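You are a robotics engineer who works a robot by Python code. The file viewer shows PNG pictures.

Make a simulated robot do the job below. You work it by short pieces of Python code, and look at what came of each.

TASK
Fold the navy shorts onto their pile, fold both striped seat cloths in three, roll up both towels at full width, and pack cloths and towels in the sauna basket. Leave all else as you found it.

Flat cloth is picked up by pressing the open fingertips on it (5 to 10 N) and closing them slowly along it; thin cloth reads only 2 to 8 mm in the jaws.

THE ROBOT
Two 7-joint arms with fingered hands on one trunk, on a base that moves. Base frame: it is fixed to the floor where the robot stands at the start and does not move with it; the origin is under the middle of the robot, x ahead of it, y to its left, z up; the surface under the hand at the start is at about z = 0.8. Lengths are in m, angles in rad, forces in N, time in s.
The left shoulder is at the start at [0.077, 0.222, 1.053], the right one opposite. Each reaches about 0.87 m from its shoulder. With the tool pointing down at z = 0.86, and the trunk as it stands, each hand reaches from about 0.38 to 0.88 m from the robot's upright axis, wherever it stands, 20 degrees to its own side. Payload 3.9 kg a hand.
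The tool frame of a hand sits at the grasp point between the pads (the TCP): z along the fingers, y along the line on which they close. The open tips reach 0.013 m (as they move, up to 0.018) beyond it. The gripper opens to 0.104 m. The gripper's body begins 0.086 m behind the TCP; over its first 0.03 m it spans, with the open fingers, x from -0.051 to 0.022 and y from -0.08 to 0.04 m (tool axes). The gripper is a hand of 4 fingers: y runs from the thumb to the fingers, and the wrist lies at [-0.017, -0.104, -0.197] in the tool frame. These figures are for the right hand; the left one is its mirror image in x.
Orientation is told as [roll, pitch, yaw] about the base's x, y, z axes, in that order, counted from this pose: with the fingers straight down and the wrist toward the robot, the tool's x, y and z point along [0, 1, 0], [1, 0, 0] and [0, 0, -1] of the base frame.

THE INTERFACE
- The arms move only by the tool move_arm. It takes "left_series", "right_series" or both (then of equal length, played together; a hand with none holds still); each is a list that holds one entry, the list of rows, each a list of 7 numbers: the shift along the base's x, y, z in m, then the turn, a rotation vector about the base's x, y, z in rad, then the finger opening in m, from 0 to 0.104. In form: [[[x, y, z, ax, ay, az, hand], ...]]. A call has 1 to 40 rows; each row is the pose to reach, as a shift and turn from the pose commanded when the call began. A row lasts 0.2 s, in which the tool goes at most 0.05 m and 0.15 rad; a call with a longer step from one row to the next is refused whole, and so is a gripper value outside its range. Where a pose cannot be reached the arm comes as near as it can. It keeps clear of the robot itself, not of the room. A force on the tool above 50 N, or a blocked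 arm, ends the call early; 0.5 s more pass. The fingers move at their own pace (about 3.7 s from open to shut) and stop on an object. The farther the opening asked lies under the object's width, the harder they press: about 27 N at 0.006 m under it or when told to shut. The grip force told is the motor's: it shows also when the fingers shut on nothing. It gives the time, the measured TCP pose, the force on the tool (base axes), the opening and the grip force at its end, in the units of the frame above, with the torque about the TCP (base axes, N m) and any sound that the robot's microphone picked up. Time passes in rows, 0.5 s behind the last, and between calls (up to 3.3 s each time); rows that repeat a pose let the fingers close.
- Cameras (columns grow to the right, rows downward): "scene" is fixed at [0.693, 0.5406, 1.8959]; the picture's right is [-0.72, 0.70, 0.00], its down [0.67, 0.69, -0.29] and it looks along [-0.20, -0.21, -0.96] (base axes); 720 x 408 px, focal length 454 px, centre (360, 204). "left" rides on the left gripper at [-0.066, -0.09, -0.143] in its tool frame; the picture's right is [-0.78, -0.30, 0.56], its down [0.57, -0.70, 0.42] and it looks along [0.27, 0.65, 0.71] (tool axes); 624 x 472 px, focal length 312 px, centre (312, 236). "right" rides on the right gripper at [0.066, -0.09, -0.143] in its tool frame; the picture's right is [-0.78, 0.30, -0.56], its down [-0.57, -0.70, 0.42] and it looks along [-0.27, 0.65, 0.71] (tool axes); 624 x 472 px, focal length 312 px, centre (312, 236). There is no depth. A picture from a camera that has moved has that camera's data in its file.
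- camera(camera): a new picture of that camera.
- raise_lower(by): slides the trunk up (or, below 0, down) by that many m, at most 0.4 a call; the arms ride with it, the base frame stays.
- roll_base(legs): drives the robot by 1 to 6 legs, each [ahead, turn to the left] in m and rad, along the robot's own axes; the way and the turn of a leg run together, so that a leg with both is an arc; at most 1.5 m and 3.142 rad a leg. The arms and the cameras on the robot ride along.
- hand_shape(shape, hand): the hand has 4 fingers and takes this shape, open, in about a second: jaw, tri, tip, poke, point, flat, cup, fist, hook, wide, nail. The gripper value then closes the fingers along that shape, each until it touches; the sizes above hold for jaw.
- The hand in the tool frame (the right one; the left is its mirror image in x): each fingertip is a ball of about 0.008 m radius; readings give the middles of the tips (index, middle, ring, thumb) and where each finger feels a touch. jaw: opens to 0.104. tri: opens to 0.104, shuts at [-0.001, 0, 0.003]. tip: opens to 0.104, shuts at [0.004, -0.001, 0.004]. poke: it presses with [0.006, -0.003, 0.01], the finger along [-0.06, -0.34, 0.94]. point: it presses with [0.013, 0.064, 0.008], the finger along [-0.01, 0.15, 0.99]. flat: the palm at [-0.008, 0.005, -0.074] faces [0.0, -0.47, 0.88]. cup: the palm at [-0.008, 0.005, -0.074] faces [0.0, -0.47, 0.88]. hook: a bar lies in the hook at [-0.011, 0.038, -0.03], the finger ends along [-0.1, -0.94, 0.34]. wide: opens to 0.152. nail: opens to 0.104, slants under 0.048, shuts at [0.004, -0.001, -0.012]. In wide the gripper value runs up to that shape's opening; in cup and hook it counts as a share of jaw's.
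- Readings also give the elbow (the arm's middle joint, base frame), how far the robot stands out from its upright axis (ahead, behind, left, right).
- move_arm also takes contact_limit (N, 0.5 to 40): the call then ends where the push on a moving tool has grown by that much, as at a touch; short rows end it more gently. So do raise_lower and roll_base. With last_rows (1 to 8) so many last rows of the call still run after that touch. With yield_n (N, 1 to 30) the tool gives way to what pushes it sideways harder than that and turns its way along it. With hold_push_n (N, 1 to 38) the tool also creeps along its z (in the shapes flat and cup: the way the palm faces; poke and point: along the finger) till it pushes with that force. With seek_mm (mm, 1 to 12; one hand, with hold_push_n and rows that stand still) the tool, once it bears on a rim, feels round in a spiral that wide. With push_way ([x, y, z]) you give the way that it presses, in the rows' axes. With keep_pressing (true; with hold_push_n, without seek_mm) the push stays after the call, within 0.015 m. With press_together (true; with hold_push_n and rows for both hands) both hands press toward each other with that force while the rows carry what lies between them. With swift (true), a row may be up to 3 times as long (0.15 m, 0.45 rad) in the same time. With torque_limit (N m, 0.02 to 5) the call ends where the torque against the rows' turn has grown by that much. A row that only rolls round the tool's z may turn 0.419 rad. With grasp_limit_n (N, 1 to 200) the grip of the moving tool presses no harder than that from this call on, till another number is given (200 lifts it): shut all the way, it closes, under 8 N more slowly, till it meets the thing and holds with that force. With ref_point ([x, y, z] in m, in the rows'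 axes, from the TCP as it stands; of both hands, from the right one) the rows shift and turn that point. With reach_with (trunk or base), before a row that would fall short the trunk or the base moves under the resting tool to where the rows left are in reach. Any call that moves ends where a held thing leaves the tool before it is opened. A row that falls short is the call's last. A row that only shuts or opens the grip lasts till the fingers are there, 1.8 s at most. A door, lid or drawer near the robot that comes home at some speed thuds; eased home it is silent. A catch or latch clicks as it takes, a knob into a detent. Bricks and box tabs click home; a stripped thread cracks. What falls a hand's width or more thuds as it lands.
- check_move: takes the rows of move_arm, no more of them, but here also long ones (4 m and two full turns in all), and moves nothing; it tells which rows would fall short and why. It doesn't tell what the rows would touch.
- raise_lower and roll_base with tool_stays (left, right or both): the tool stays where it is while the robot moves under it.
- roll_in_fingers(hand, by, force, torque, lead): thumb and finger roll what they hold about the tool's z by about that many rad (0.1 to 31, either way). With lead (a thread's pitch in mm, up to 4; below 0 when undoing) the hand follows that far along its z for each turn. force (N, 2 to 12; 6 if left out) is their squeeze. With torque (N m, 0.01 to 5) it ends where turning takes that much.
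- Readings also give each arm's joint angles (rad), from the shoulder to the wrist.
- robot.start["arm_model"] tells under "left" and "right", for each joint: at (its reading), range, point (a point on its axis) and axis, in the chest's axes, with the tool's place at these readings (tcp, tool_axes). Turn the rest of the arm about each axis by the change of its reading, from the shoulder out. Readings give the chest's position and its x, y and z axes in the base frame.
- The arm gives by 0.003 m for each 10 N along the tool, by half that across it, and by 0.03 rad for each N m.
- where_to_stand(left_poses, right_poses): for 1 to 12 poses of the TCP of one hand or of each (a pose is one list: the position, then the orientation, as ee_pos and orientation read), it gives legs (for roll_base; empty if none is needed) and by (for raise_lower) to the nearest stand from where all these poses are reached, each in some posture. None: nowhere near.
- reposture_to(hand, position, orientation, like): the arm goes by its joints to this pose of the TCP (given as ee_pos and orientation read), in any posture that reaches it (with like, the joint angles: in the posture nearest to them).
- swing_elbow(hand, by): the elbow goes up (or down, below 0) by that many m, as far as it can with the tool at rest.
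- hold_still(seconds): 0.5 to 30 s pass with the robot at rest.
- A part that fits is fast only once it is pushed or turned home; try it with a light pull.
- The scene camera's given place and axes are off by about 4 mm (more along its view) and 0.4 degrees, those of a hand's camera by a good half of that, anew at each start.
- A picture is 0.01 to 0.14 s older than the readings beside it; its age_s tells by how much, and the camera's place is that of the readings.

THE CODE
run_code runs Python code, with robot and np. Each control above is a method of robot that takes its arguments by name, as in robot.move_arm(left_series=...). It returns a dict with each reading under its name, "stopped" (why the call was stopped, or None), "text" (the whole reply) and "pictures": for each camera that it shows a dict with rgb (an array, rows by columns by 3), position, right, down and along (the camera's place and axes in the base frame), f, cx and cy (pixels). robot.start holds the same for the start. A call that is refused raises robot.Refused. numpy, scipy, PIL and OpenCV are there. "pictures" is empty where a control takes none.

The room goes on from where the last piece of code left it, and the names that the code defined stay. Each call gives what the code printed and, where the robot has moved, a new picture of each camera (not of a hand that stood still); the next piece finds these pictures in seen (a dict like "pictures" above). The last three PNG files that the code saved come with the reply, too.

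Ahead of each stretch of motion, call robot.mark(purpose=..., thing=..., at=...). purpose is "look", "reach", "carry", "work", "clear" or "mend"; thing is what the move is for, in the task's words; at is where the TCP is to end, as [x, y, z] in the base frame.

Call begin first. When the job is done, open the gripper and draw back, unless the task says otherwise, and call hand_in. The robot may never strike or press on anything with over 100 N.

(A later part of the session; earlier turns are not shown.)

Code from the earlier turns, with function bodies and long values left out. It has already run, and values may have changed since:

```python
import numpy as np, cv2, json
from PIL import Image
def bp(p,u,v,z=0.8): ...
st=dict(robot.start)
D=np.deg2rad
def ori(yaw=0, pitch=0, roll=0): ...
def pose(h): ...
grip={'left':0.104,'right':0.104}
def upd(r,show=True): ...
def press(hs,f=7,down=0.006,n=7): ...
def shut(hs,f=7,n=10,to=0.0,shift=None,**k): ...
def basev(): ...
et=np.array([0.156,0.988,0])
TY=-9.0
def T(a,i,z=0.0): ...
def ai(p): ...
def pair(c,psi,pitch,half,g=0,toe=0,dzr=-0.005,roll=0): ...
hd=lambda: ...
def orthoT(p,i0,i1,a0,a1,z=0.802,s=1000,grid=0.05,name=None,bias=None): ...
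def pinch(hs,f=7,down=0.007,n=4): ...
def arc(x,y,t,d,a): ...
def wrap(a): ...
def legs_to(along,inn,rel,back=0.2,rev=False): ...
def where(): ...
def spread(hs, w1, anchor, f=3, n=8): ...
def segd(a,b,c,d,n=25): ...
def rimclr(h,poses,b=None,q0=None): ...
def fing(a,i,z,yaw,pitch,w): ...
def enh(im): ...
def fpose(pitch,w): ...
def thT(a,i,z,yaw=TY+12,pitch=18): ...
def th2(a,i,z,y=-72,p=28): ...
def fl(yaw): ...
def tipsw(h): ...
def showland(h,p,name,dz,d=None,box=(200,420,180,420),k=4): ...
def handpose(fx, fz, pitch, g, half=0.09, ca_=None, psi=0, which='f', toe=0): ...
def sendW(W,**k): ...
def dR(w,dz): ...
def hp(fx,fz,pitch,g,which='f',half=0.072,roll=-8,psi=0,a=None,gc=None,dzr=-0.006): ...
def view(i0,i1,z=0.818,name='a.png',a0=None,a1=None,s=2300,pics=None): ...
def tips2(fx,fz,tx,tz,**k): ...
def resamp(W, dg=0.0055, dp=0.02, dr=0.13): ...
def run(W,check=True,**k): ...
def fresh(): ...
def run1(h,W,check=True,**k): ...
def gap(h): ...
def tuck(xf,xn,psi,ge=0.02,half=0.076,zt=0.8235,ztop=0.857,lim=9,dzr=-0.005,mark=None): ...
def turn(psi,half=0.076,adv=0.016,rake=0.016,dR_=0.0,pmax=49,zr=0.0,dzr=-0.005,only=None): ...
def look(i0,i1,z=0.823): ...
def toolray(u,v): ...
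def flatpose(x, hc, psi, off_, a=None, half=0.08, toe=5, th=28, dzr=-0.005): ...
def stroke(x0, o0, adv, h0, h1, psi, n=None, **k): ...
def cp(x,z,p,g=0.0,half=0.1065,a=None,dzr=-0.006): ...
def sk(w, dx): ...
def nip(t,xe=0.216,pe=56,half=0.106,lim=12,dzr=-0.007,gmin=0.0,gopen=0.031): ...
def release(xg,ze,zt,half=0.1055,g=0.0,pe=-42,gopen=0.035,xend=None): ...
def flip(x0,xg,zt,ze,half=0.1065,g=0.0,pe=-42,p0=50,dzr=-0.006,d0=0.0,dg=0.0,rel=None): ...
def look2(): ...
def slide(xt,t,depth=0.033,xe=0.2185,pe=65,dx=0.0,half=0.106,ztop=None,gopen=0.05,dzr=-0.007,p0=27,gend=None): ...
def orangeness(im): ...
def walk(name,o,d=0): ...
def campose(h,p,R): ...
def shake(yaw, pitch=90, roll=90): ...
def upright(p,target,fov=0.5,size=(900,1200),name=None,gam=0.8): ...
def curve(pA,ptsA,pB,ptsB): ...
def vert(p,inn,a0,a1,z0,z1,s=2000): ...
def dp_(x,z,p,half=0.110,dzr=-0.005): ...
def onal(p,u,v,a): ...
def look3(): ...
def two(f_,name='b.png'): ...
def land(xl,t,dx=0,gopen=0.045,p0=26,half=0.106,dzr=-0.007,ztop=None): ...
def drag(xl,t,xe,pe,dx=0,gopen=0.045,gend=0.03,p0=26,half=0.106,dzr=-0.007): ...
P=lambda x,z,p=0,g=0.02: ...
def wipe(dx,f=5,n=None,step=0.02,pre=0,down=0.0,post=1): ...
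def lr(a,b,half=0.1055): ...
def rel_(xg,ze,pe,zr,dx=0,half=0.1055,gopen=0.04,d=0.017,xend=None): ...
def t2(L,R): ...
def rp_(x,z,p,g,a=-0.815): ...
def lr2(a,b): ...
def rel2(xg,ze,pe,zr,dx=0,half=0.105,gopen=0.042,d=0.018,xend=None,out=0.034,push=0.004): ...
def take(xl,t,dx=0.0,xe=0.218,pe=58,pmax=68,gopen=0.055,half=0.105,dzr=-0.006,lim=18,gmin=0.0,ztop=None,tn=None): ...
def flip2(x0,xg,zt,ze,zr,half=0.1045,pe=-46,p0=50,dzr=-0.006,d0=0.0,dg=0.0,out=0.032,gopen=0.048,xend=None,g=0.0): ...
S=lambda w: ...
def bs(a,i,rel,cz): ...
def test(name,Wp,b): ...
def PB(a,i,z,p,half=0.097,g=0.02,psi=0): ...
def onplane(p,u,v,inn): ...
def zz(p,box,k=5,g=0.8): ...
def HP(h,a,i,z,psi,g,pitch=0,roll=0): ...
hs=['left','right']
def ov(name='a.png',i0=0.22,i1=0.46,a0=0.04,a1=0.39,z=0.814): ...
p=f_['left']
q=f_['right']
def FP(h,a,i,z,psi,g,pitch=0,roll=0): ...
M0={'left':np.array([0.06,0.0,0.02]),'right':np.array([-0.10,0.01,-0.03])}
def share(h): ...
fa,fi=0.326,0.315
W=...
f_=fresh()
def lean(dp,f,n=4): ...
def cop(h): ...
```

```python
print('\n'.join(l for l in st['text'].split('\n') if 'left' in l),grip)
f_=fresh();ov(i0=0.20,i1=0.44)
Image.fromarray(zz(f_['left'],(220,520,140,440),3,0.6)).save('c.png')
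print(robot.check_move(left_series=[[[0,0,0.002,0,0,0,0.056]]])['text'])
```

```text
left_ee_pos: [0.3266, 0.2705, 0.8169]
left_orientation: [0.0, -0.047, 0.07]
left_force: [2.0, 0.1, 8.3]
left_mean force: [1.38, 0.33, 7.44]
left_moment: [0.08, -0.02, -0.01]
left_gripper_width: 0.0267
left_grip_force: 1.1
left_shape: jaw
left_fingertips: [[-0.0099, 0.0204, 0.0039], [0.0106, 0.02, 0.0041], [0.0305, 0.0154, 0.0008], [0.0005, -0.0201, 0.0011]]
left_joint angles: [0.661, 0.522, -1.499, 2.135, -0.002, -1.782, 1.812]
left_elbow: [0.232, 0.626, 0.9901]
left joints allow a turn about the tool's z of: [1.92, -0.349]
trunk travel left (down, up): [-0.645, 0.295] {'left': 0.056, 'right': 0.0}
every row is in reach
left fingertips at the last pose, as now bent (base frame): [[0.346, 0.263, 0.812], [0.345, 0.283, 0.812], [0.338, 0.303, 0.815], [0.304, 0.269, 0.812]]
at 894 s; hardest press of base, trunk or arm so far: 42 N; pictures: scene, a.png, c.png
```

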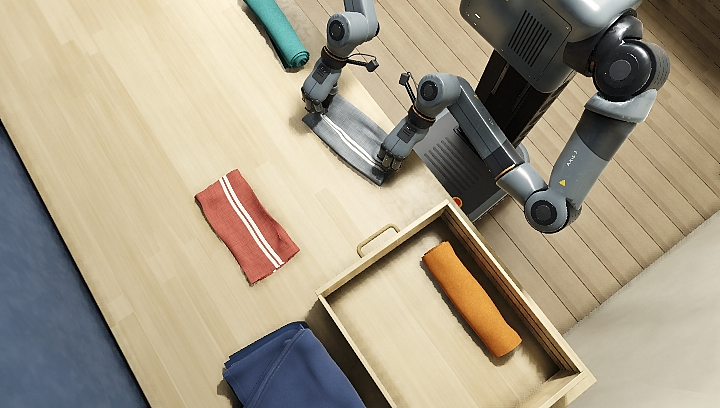

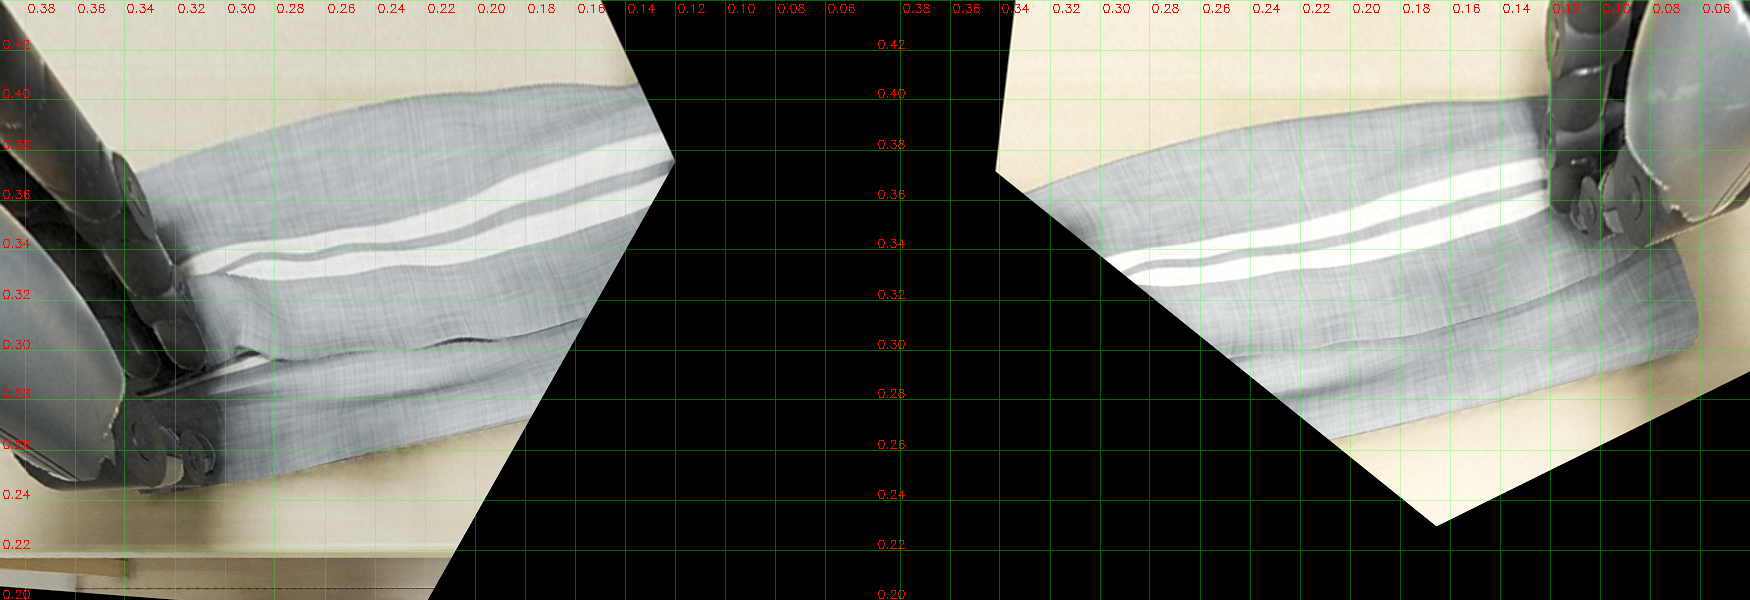

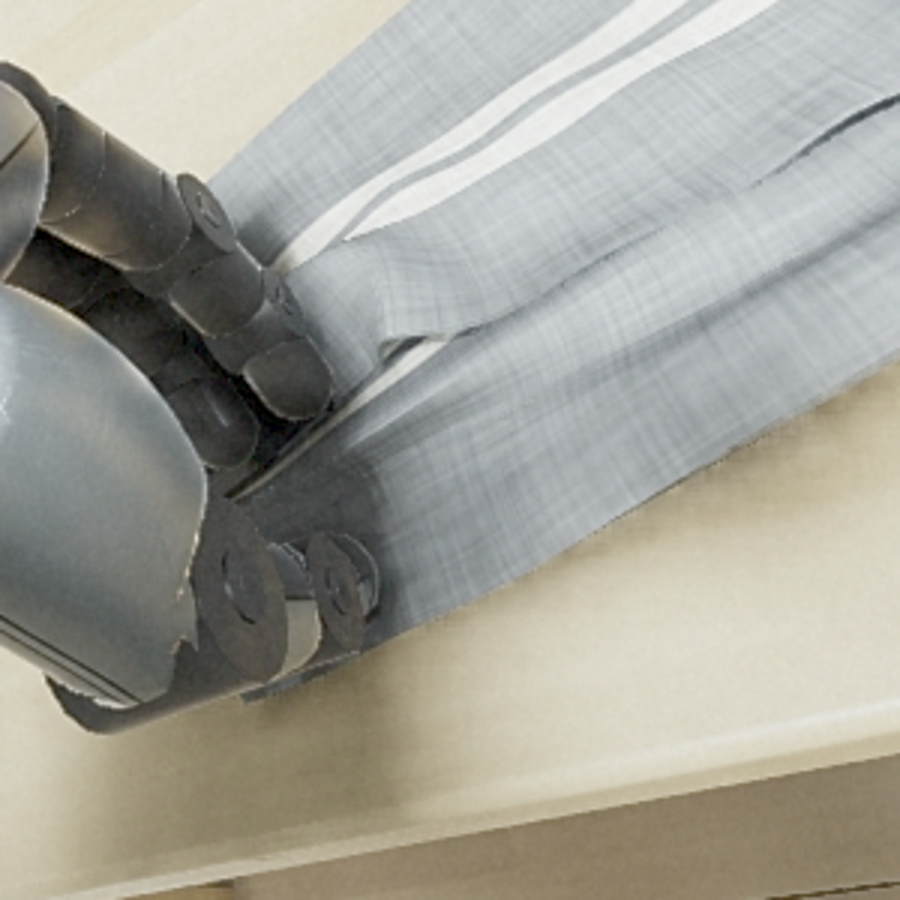

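```python
h='left';y=pose(h)[1][:,1].copy();y[2]=0;y/=np.linalg.norm(y);l=np.array([-y[1],y[0],0]);n=10
rows=[[*map(float,y*0.005*(i+1)/n),*map(float,l*D(0.5)*(i+1)/n),float(0.030+(0.074-0.030)*(i+1)/n)] for i in range(n)];rows+=[rows[-1]]*2
r=upd(robot.move_arm(left_series=[rows],hold_push_n=7,grasp_limit_n=200));grip[h]=0.074
print(share('left'),[ai(t).tolist() for t in tipsw('left')])
f_=fresh();ov(i0=0.20,i1=0.44)
Image.fromarray(zz(f_['left'],(220,520,140,440),3,0.6)).save('c.png')
```

```text
t 897.3 stopped: None base [-0.059, 0.3288, -0.089] chest z 1.1915
  left [0.3314, 0.2697, 0.8165] [ 0. -2.  4.] F [1.9, -0.7, 8.2] w 0.0556 g 6.6
  right [0.3607, 0.0526, 0.8276] [-0.  0.  0.] F [0.4, 0.4, -0.6] w 0.005 g 19.5
F 8.2, centre of press 39 mm ahead of TCP (tips at +-45) [[0.317, 0.324, 0.813], [0.339, 0.323, 0.814], [0.36, 0.317, 0.817], [0.312, 0.262, 0.813]]
at 898 s; hardest press of base, trunk or arm so far: 42 N; pictures: scene, left, a.png, c.png
```

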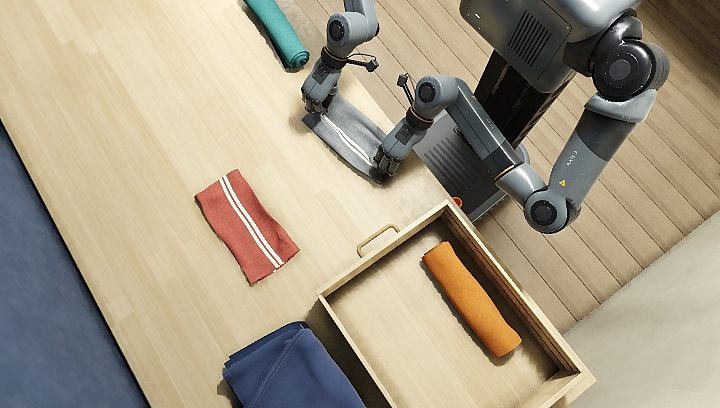

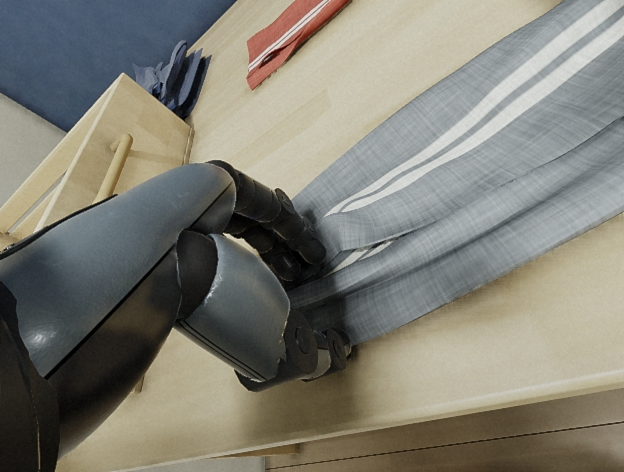

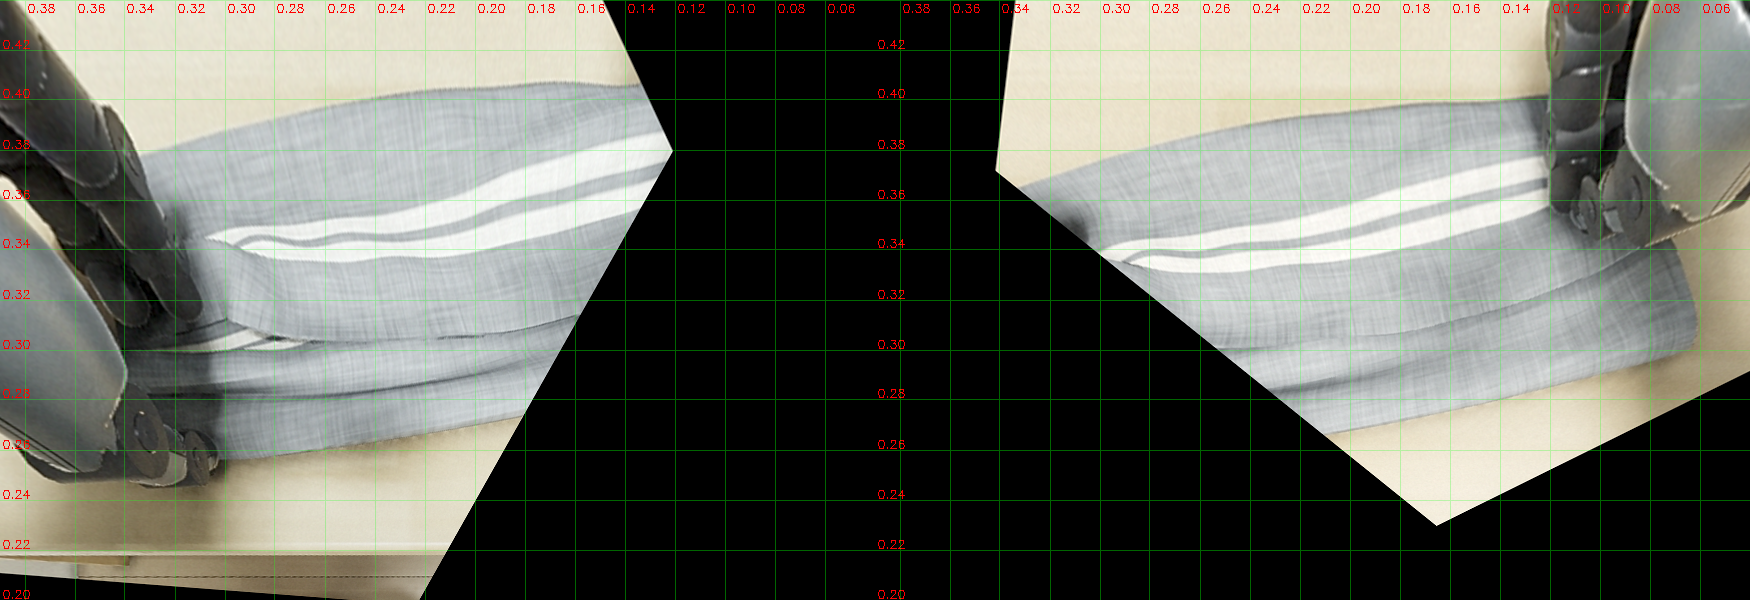

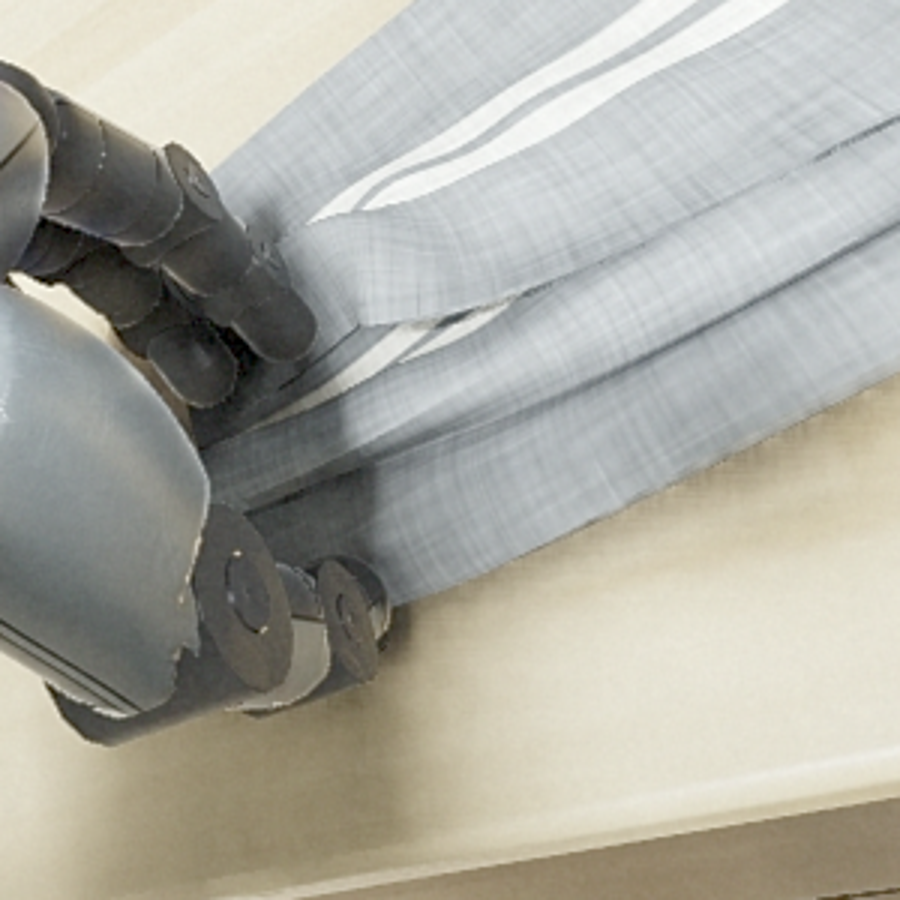

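```python
W=[HP('left',0.319,0.287,0.832,13,0.068,pitch=2),HP('left',0.321,0.31,0.846,12,0.05,pitch=2),HP('left',0.324,0.338,0.846,11,0.034,pitch=2.7)]
robot.mark(purpose='mend',thing='grey seat cloth',at=[float(x) for x in W[-1][0]])
r=run1('left',[(w,) for w in W],dp=0.012,dg=0.0055)
print([round(gap(h),4) for h in hs]);where()
f_=fresh();ov(i0=0.20,i1=0.44)
showland('left',f_['left'],'c.png',0.812,box=(220,440,200,440))
Image.fromarray(zz(f_['right'],(220,400,220,400),5,0.5)).save('b.png')
```

```text
t 900.1 stopped: None base [-0.059, 0.3288, -0.089] chest z 1.1917
  left [0.3839, 0.2688, 0.8425] [ 0. -2.  2.] F [-0.1, -0.5, 0.0] w 0.0342 g 0.1
  right [0.361, 0.0526, 0.8275] [-0.  1.  0.] F [0.6, 0.4, -0.4] w 0.005 g 20.1
[0.032, -0.0066]
base [ 0.316 -0.11 ] rel 3.9 chest 1.1917 elbows [0.659 0.151 1.01 ] [-0.179  0.071  1.182]
left [0.321 0.363 0.839]
left [0.341 0.362 0.84 ]
left [0.362 0.356 0.842]
left [0.321 0.314 0.838]
at 900 s; hardest press of base, trunk or arm so far: 42 N; pictures: scene, left, a.png, c.png, b.png
```

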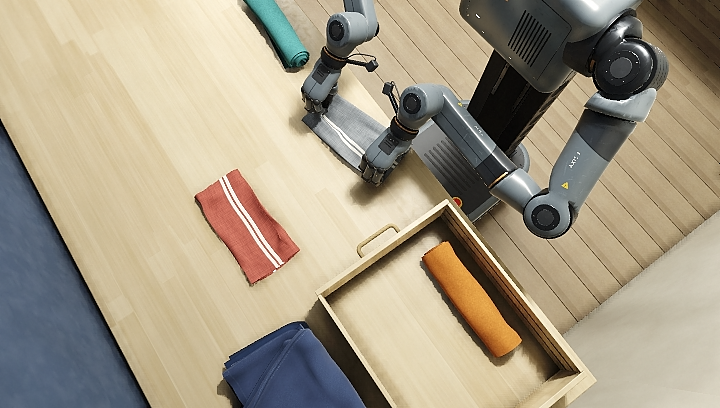

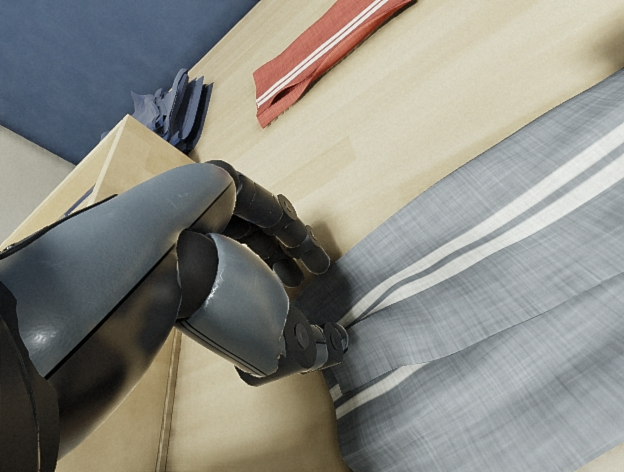

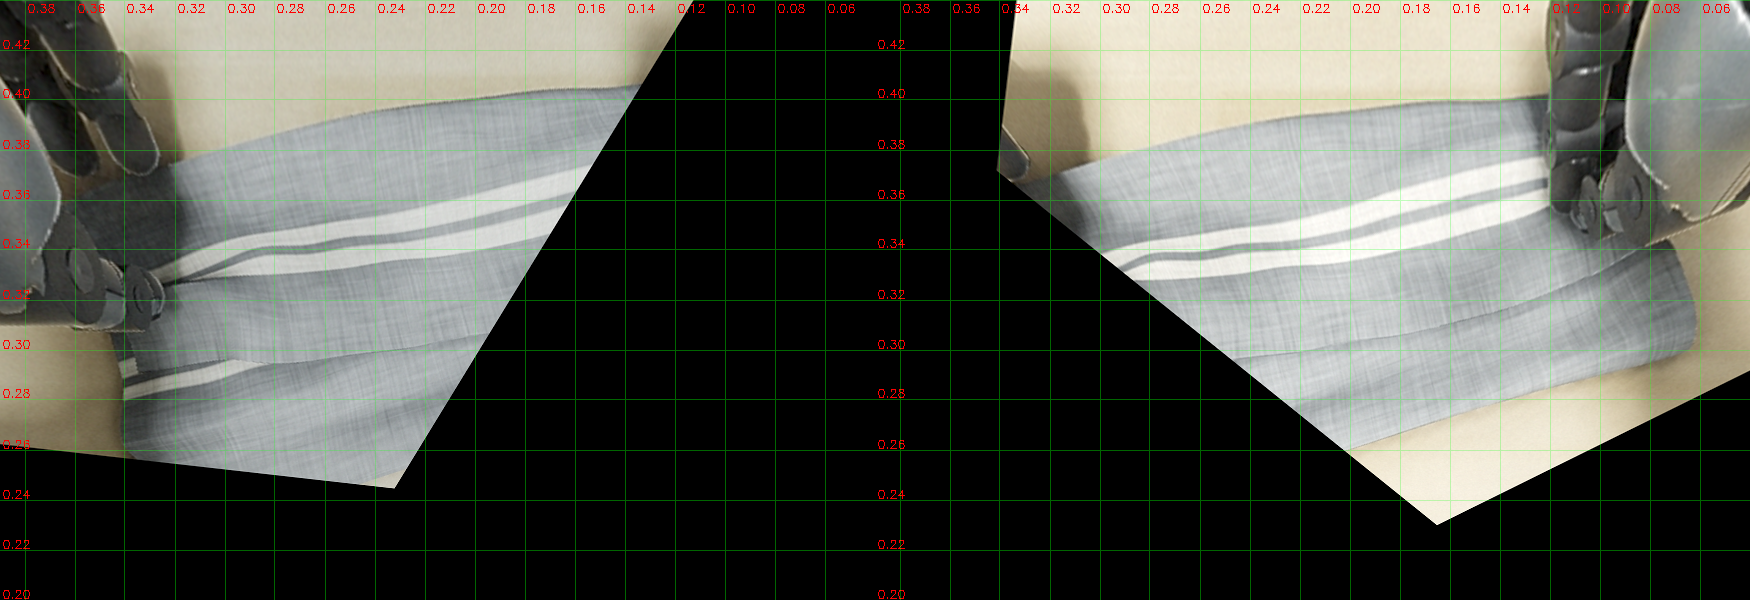

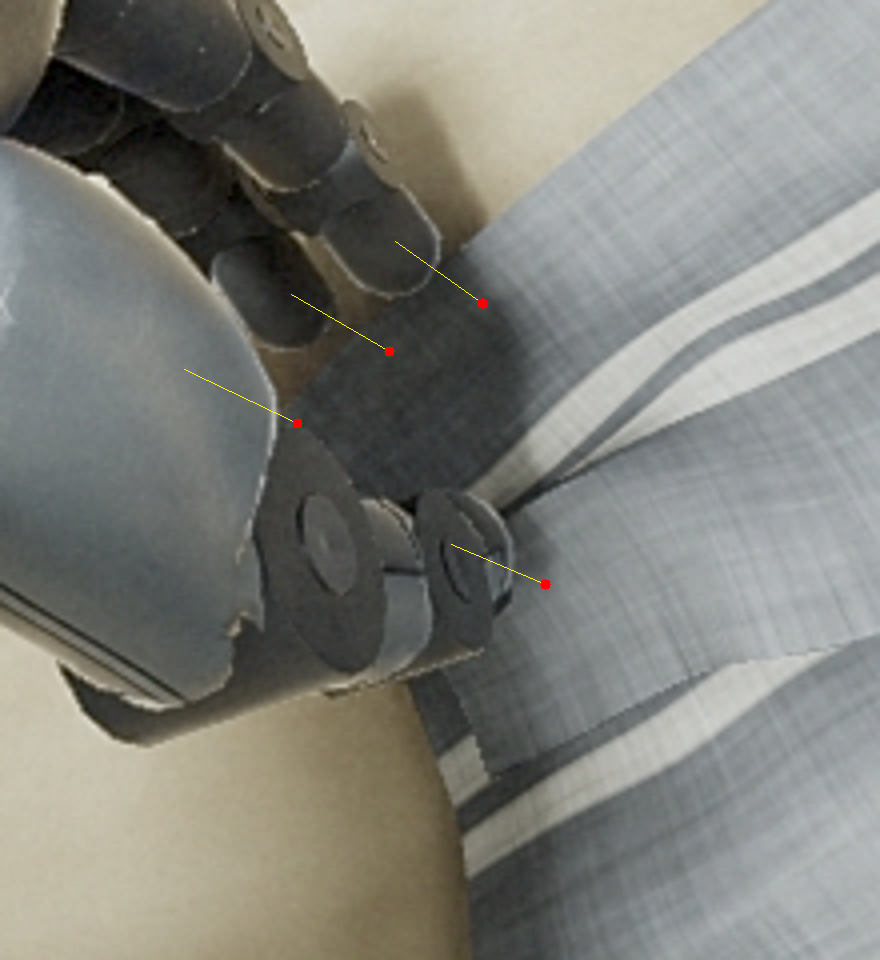

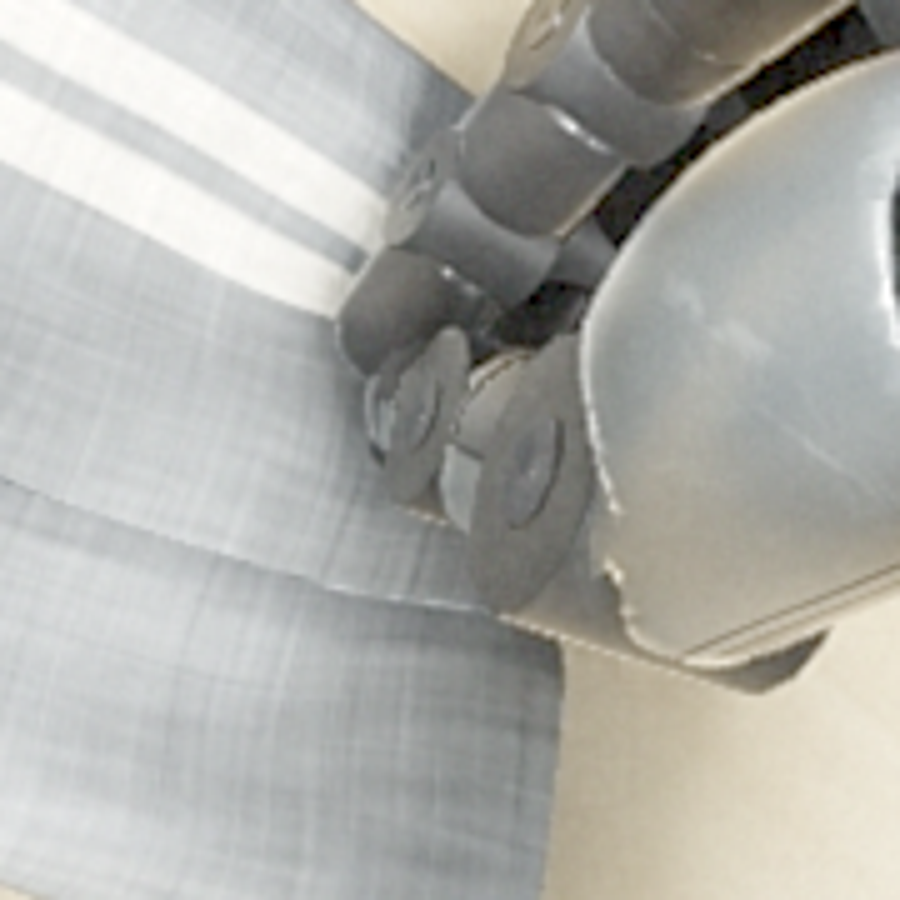

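```python
W=[HP('left',0.3215,0.326,0.834,11,0.034,pitch=2.7),HP('left',0.321,0.324,0.823,11,0.034,pitch=2.7)]
r=run1('left',[(w,) for w in W],dp=0.01,show=False)
press(['left'],f=8,down=0.006,n=4);print(share('left'),np.rad2deg(st['left_orientation']).round(1))
c_=cop('left')
if abs(c_)>0.55:
    lean({'left':1.2*np.sign(c_)},8,n=3);print(share('left'))
r=shut(['left'],f=8,n=6);print(share('left'),[round(gap(h),4) for h in hs],ai(pose('left')[0]))
f_=fresh();ov(i0=0.20,i1=0.44)
Image.fromarray(zz(f_['left'],(220,520,172,472),3,0.6)).save('c.png')
```

```text
t 902.3 stopped: None base [-0.059, 0.3288, -0.089] chest z 1.1918
  left [0.3694, 0.2663, 0.8181] [-0. -2.  2.] F [0.3, 0.3, 9.3] w 0.0336 g 0.0
  right [0.3602, 0.0528, 0.8277] [-0.  0.  0.] F [0.6, 0.9, -0.4] w 0.005 g 19.7
F 9.3, centre of press -28 mm ahead of TCP (tips at +-25) [-0.3 -2.4  1.9]
F 6.5, centre of press -14 mm ahead of TCP (tips at +-25)
t 906.9 stopped: None base [-0.059, 0.3288, -0.09] chest z 1.1918
  left [0.3709, 0.2664, 0.8156] [-0. -2.  2.] F [1.0, -0.1, 8.8] w 0.0105 g 26.7
  right [0.3603, 0.0526, 0.8277] [-0.  0.  0.] F [0.8, 0.7, -0.3] w 0.005 g 20.2
F 8.8, centre of press 15 mm ahead of TCP (tips at +-8) [-0.002, -0.0066] [0.321 0.325 0.816]
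at 907 s; hardest press of base, trunk or arm so far: 42 N; pictures: scene, left, a.png, c.png
```

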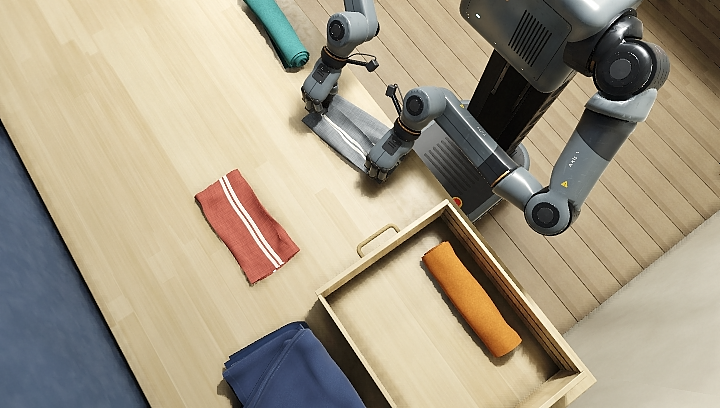

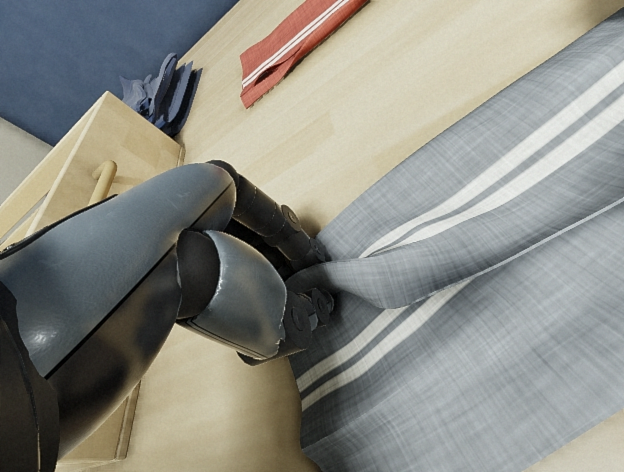

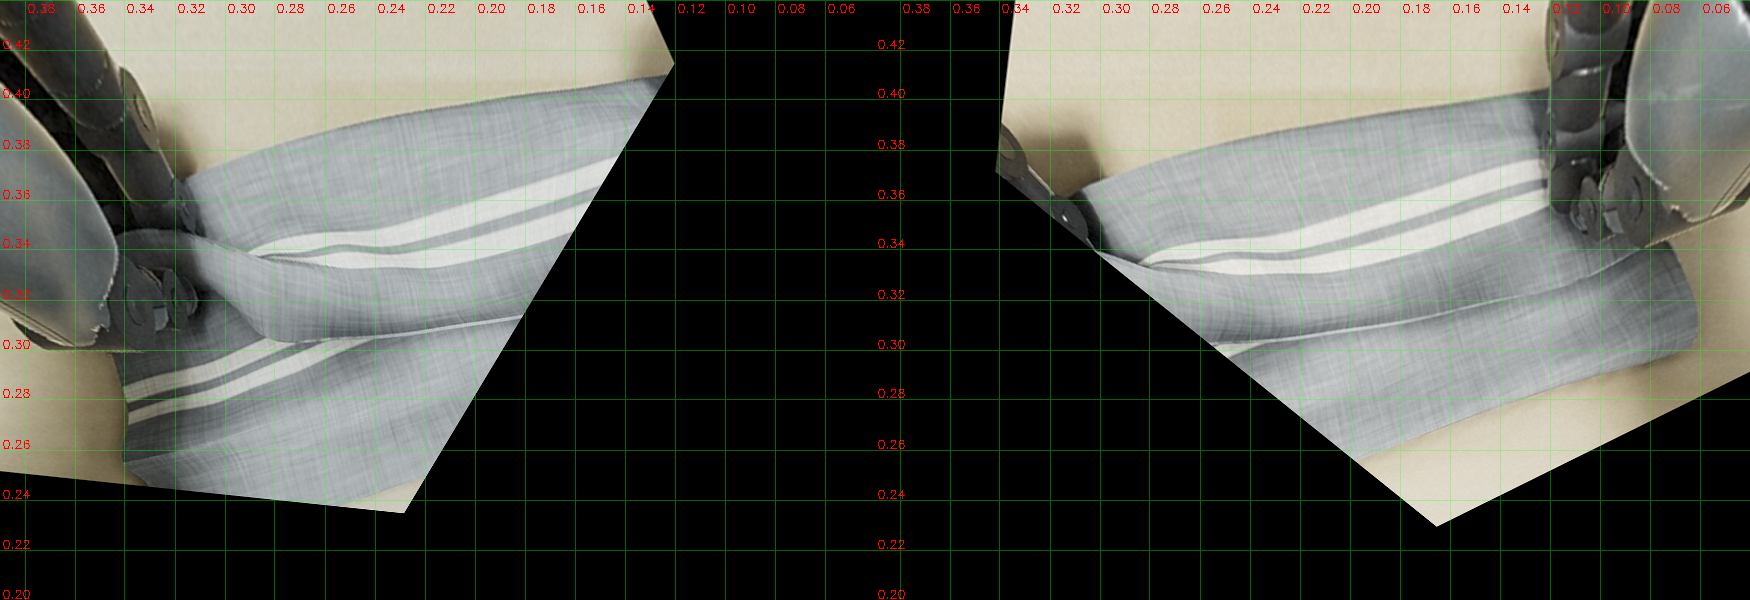

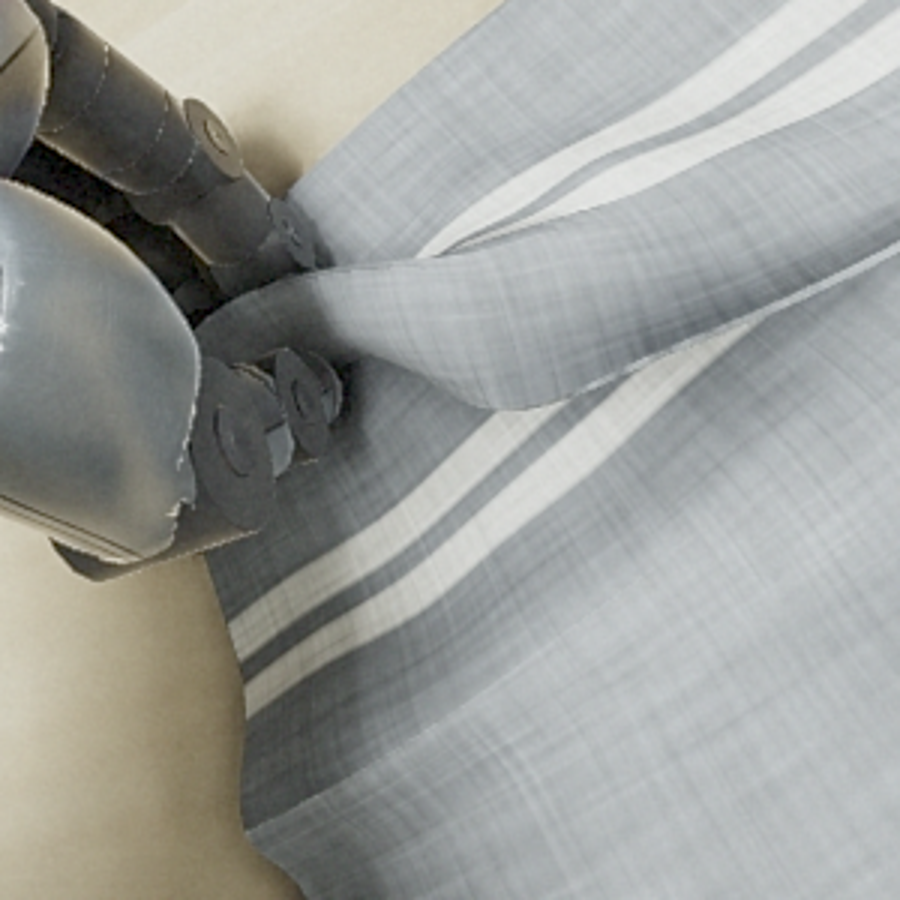

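```python
b=basev();b[3]=1.29
x,y_,t=b[:3]
def C(d,z,p,side=0,half=0.108,psi=None,b=None):
    b=basev() if b is None else b;x,y_,t=b[:3]
    return pair([x+d*np.cos(t)-side*np.sin(t),y_+d*np.sin(t)+side*np.cos(t),z],np.rad2deg(t) if psi is None else TY+psi,p,half,g=0.0,dzr=-0.006)
test('lift',[PB(0.225,0.38,1.05,2,half=0.108,psi=7,g=0),C(0.57,1.16,12,-0.04),C(0.62,1.28,25)],b)
b2=bs(0.345,-0.035,22,1.29)
test('basket',[C(0.62,1.28,25,b=b2),PB(0.70,0.59,1.27,22,half=0.108),PB(0.70,0.60,1.17,15,half=0.108),PB(0.70,0.468,1.05,0,half=0.108),PB(0.70,0.585,0.925,10,half=0.108),PB(0.70,0.51,0.845,0,half=0.108)],b2)
W=[(HP('left',0.322,0.327,0.84,11,0.0,pitch=2),HP('right',0.110,0.350,0.845,9,0.0)),PB(0.219,0.352,0.89,1,half=0.1075,psi=7,g=0),PB(0.222,0.37,0.94,1,half=0.108,psi=7,g=0)]
robot.mark(purpose='carry',thing='grey seat cloth',at=[float(v) for v in T(0.808,0.51,0.845)])
r=run(W,dp=0.015,grasp_limit_n=200);print([round(gap(h),4) for h in hs])
f_=fresh();two(f_,'b.png');Image.fromarray(zz(f_['scene'],(260,460,40,220),6,1.0)).save('a.png')
```

```text
lift
   l e0.000 m0.20 rim0.25 elb[0.66, 0.18, 1.14] d0.36 | e0.000 m0.31 rim0.30 elb[0.72, 0.17, 1.2] d0.37 | e0.000 m0.37 rim0.34 elb[0.74, 0.17, 1.25] d0.38
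   r e0.000 m0.06 rim0.53 elb[-0.18, 0.06, 1.26] d0.31 | e0.000 m0.21 rim0.52 elb[-0.12, 0.17, 1.22] d0.35 | e0.000 m0.36 rim0.57 elb[-0.07, 0.22, 1.25] d0.38
basket
   l e0.000 m0.36 rim0.38 elb[0.84, 0.1, 1.26] d0.38 | e0.000 m0.95 rim0.40 elb[0.84, 0.09, 1.28] d0.53 | e0.000 m1.03 rim0.37 elb[0.83, 0.11, 1.25] d0.54 | e0.000 m0.67 rim0.33 elb[0.86, 0.01, 1.23] d0.47 | e0.000 m1.14 rim0.21 elb[0.8, 0.1, 1.16] d0.58 | e0.000 m1.19 rim0.16 elb[0.8, 0.07, 1.14] d0.57
   r e0.000 m0.33 rim0.50 elb[0.06, 0.4, 1.32] d0.38 | e0.000 m0.25 rim0.46 elb[0.24, 0.42, 1.33] d0.50 | e0.000 m0.36 rim0.40 elb[0.23, 0.42, 1.28] d0.51 | e0.000 m0.24 rim0.32 elb[0.23, 0.4, 1.22] d0.47 | e0.000 m0.67 rim0.19 elb[0.24, 0.38, 1.18] d0.55 | e0.000 m0.69 rim0.14 elb[0.25, 0.36, 1.14] d0.55
t 909.2 stopped: None base [-0.0591, 0.3288, -0.089] chest z 1.1924
  left [0.403, 0.2698, 0.9357] [ 0. -0. -2.] F [0.0, -0.5, 0.1] w 0.0065 g 27.0
  right [0.3976, 0.0541, 0.9338] [ 0. -1. -2.] F [0.5, 0.7, -0.6] w 0.0015 g 26.5
[-0.0031, -0.0068]
at 910 s; hardest press of base, trunk or arm so far: 42 N; pictures: scene, right, left, b.png, a.png
```

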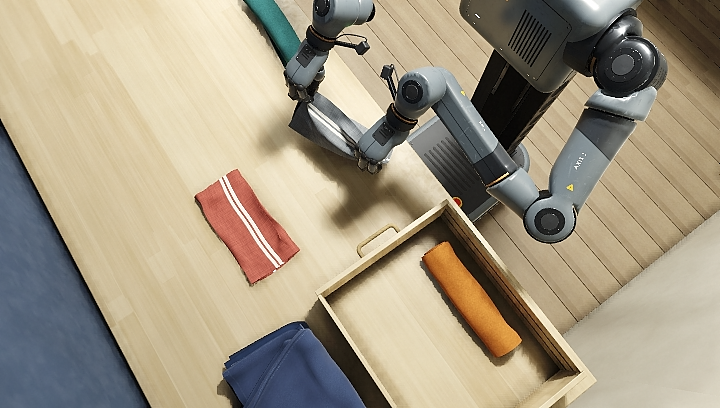

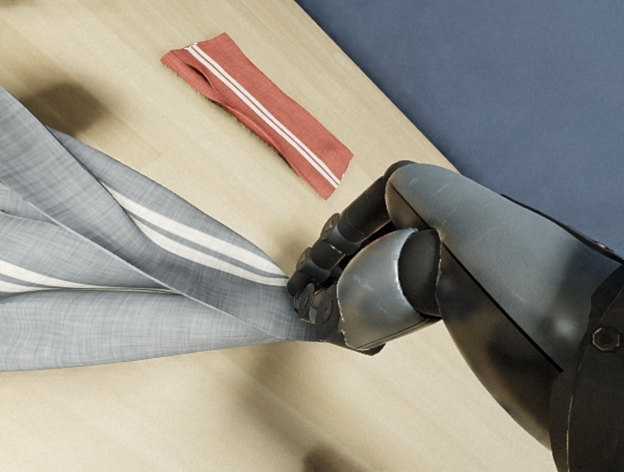

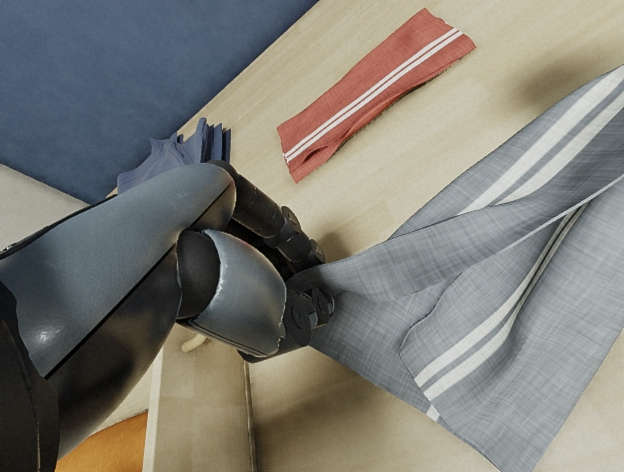

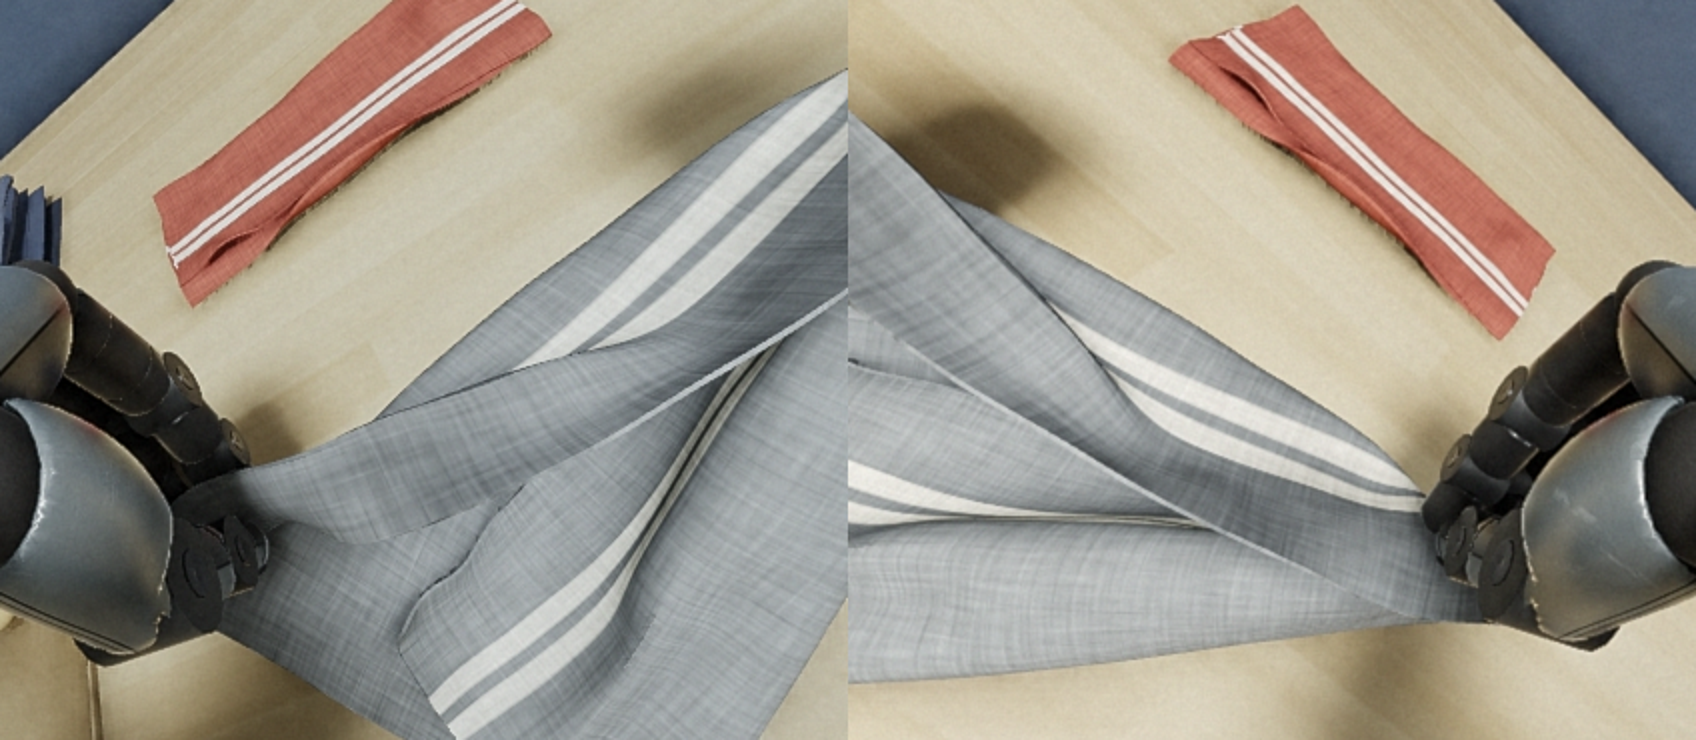

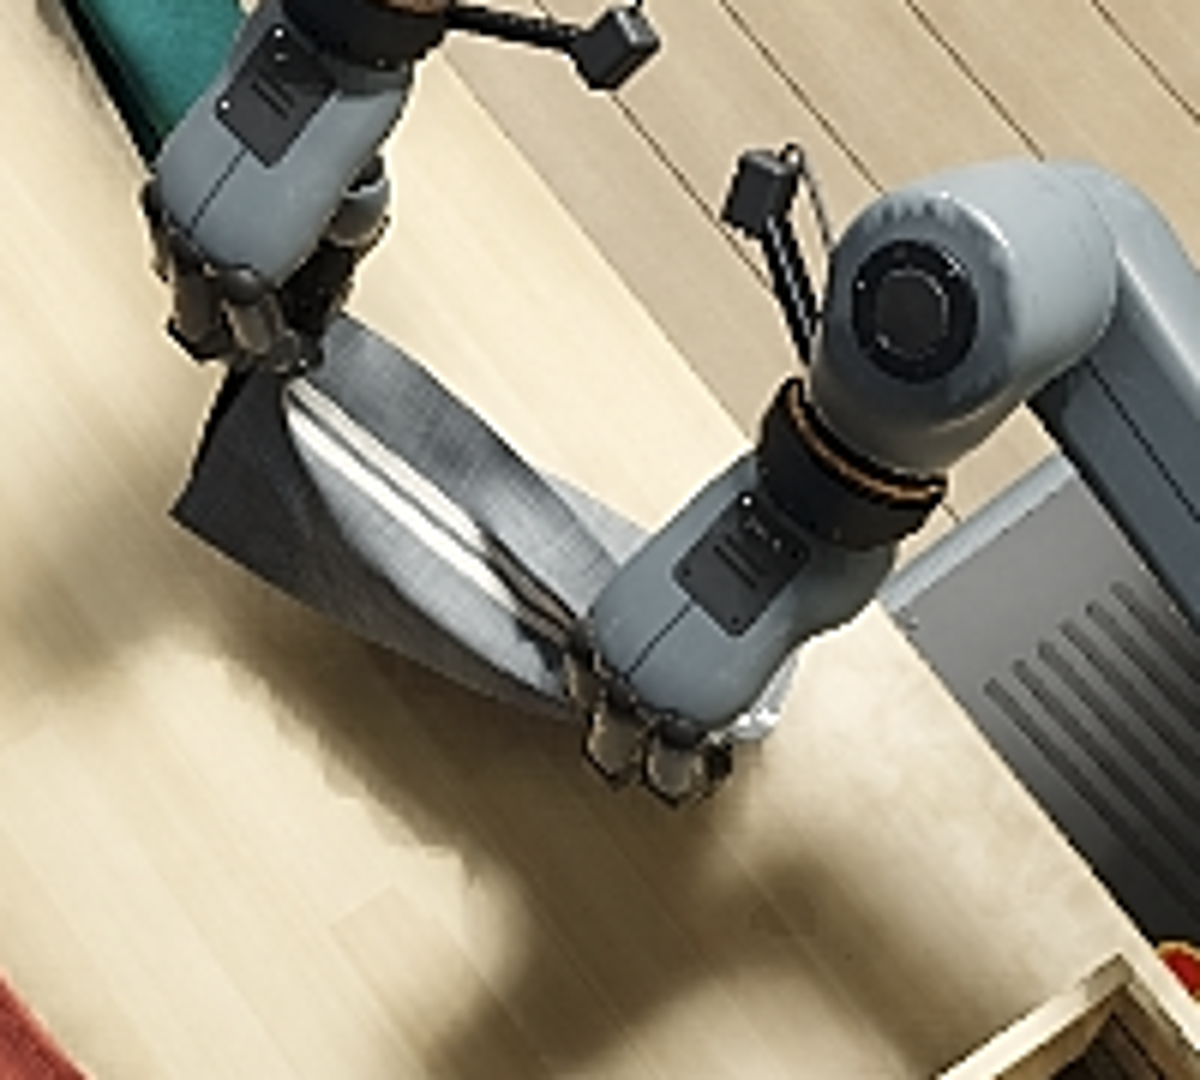

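```python
def ray(p,u,v):
    d=np.array(p['along'])+(u-p['cx'])/p['f']*np.array(p['right'])+(v-p['cy'])/p['f']*np.array(p['down']);return np.array(p['position']),d/np.linalg.norm(d)
def tri2(a,b):
    (o1,d1),(o2,d2)=ray(*a),ray(*b);A=np.stack([d1,-d2],1);s=np.linalg.lstsq(A,o2-o1,rcond=None)[0];P,Q=o1+s[0]*d1,o2+s[1]*d2;return ai((P+Q)/2),round(float(np.linalg.norm(P-Q)),4)
for z in(0.815,0.84,0.87,0.9):
    print(z,'L: centre stripe',ai(bp(f_['left'],432,413,z)),'inner corner',ai(bp(f_['left'],400,352,z)),'inner stripe',ai(bp(f_['left'],422,385,z)),'N',ai(bp(f_['left'],530,470,z)),ai(bp(f_['left'],624,325,z)),'| R: N',ai(bp(f_['right'],0,372,z)),ai(bp(f_['right'],300,343,z)),'scene F',ai(bp(f_['scene'],289,126,z)))
print('side edge on along=0.345:',[ (lambda o,d:ai(o+d*(0.345-o@et)/(d@et)).tolist())(*ray(f_['left'],u,v)) for u,v in[(310,345),(370,380),(432,413),(480,445),(530,472)]])
Image.fromarray(zz(f_['left'],(270,624,150,472),4,0.7)).save('a.png');Image.fromarray(zz(f_['right'],(0,390,80,400),4,0.7)).save('b.png')
```

```text
0.815 L: centre stripe [0.322 0.298 0.815] inner corner [0.328 0.345 0.815] inner stripe [0.321 0.317 0.815] N [0.279 0.256 0.815] [0.191 0.311 0.815] | R: N [0.218 0.292 0.815] [0.059 0.421 0.815] scene F [0.095 0.444 0.815]
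0.84 L: centre stripe [0.315 0.295 0.84 ] inner corner [0.321 0.338 0.84 ] inner stripe [0.315 0.313 0.84 ] N [0.277 0.258 0.84 ] [0.197 0.308 0.84 ] | R: N [0.213 0.291 0.84 ] [0.069 0.408 0.84 ] scene F [0.107 0.447 0.84 ]
0.87 L: centre stripe [0.308 0.293 0.87 ] inner corner [0.313 0.33  0.87 ] inner stripe [0.307 0.308 0.87 ] N [0.274 0.26  0.87 ] [0.204 0.303 0.87 ] | R: N [0.208 0.29  0.87 ] [0.082 0.392 0.87 ] scene F [0.123 0.452 0.87 ]
0.9 L: centre stripe [0.3  0.29 0.9 ] inner corner [0.304 0.322 0.9  ] inner stripe [0.299 0.303 0.9  ] N [0.271 0.261 0.9  ] [0.211 0.299 0.9  ] | R: N [0.202 0.289 0.9  ] [0.095 0.377 0.9  ] scene F [0.138 0.456 0.9  ]
side edge on along=0.345: [[0.345, 0.336, 0.926], [0.345, 0.324, 0.854], [0.345, 0.306, 0.728], [0.345, 0.273, 0.566], [0.345, 0.212, 0.185]]
at 910 s; hardest press of base, trunk or arm so far: 42 N; pictures: a.png, b.png
```

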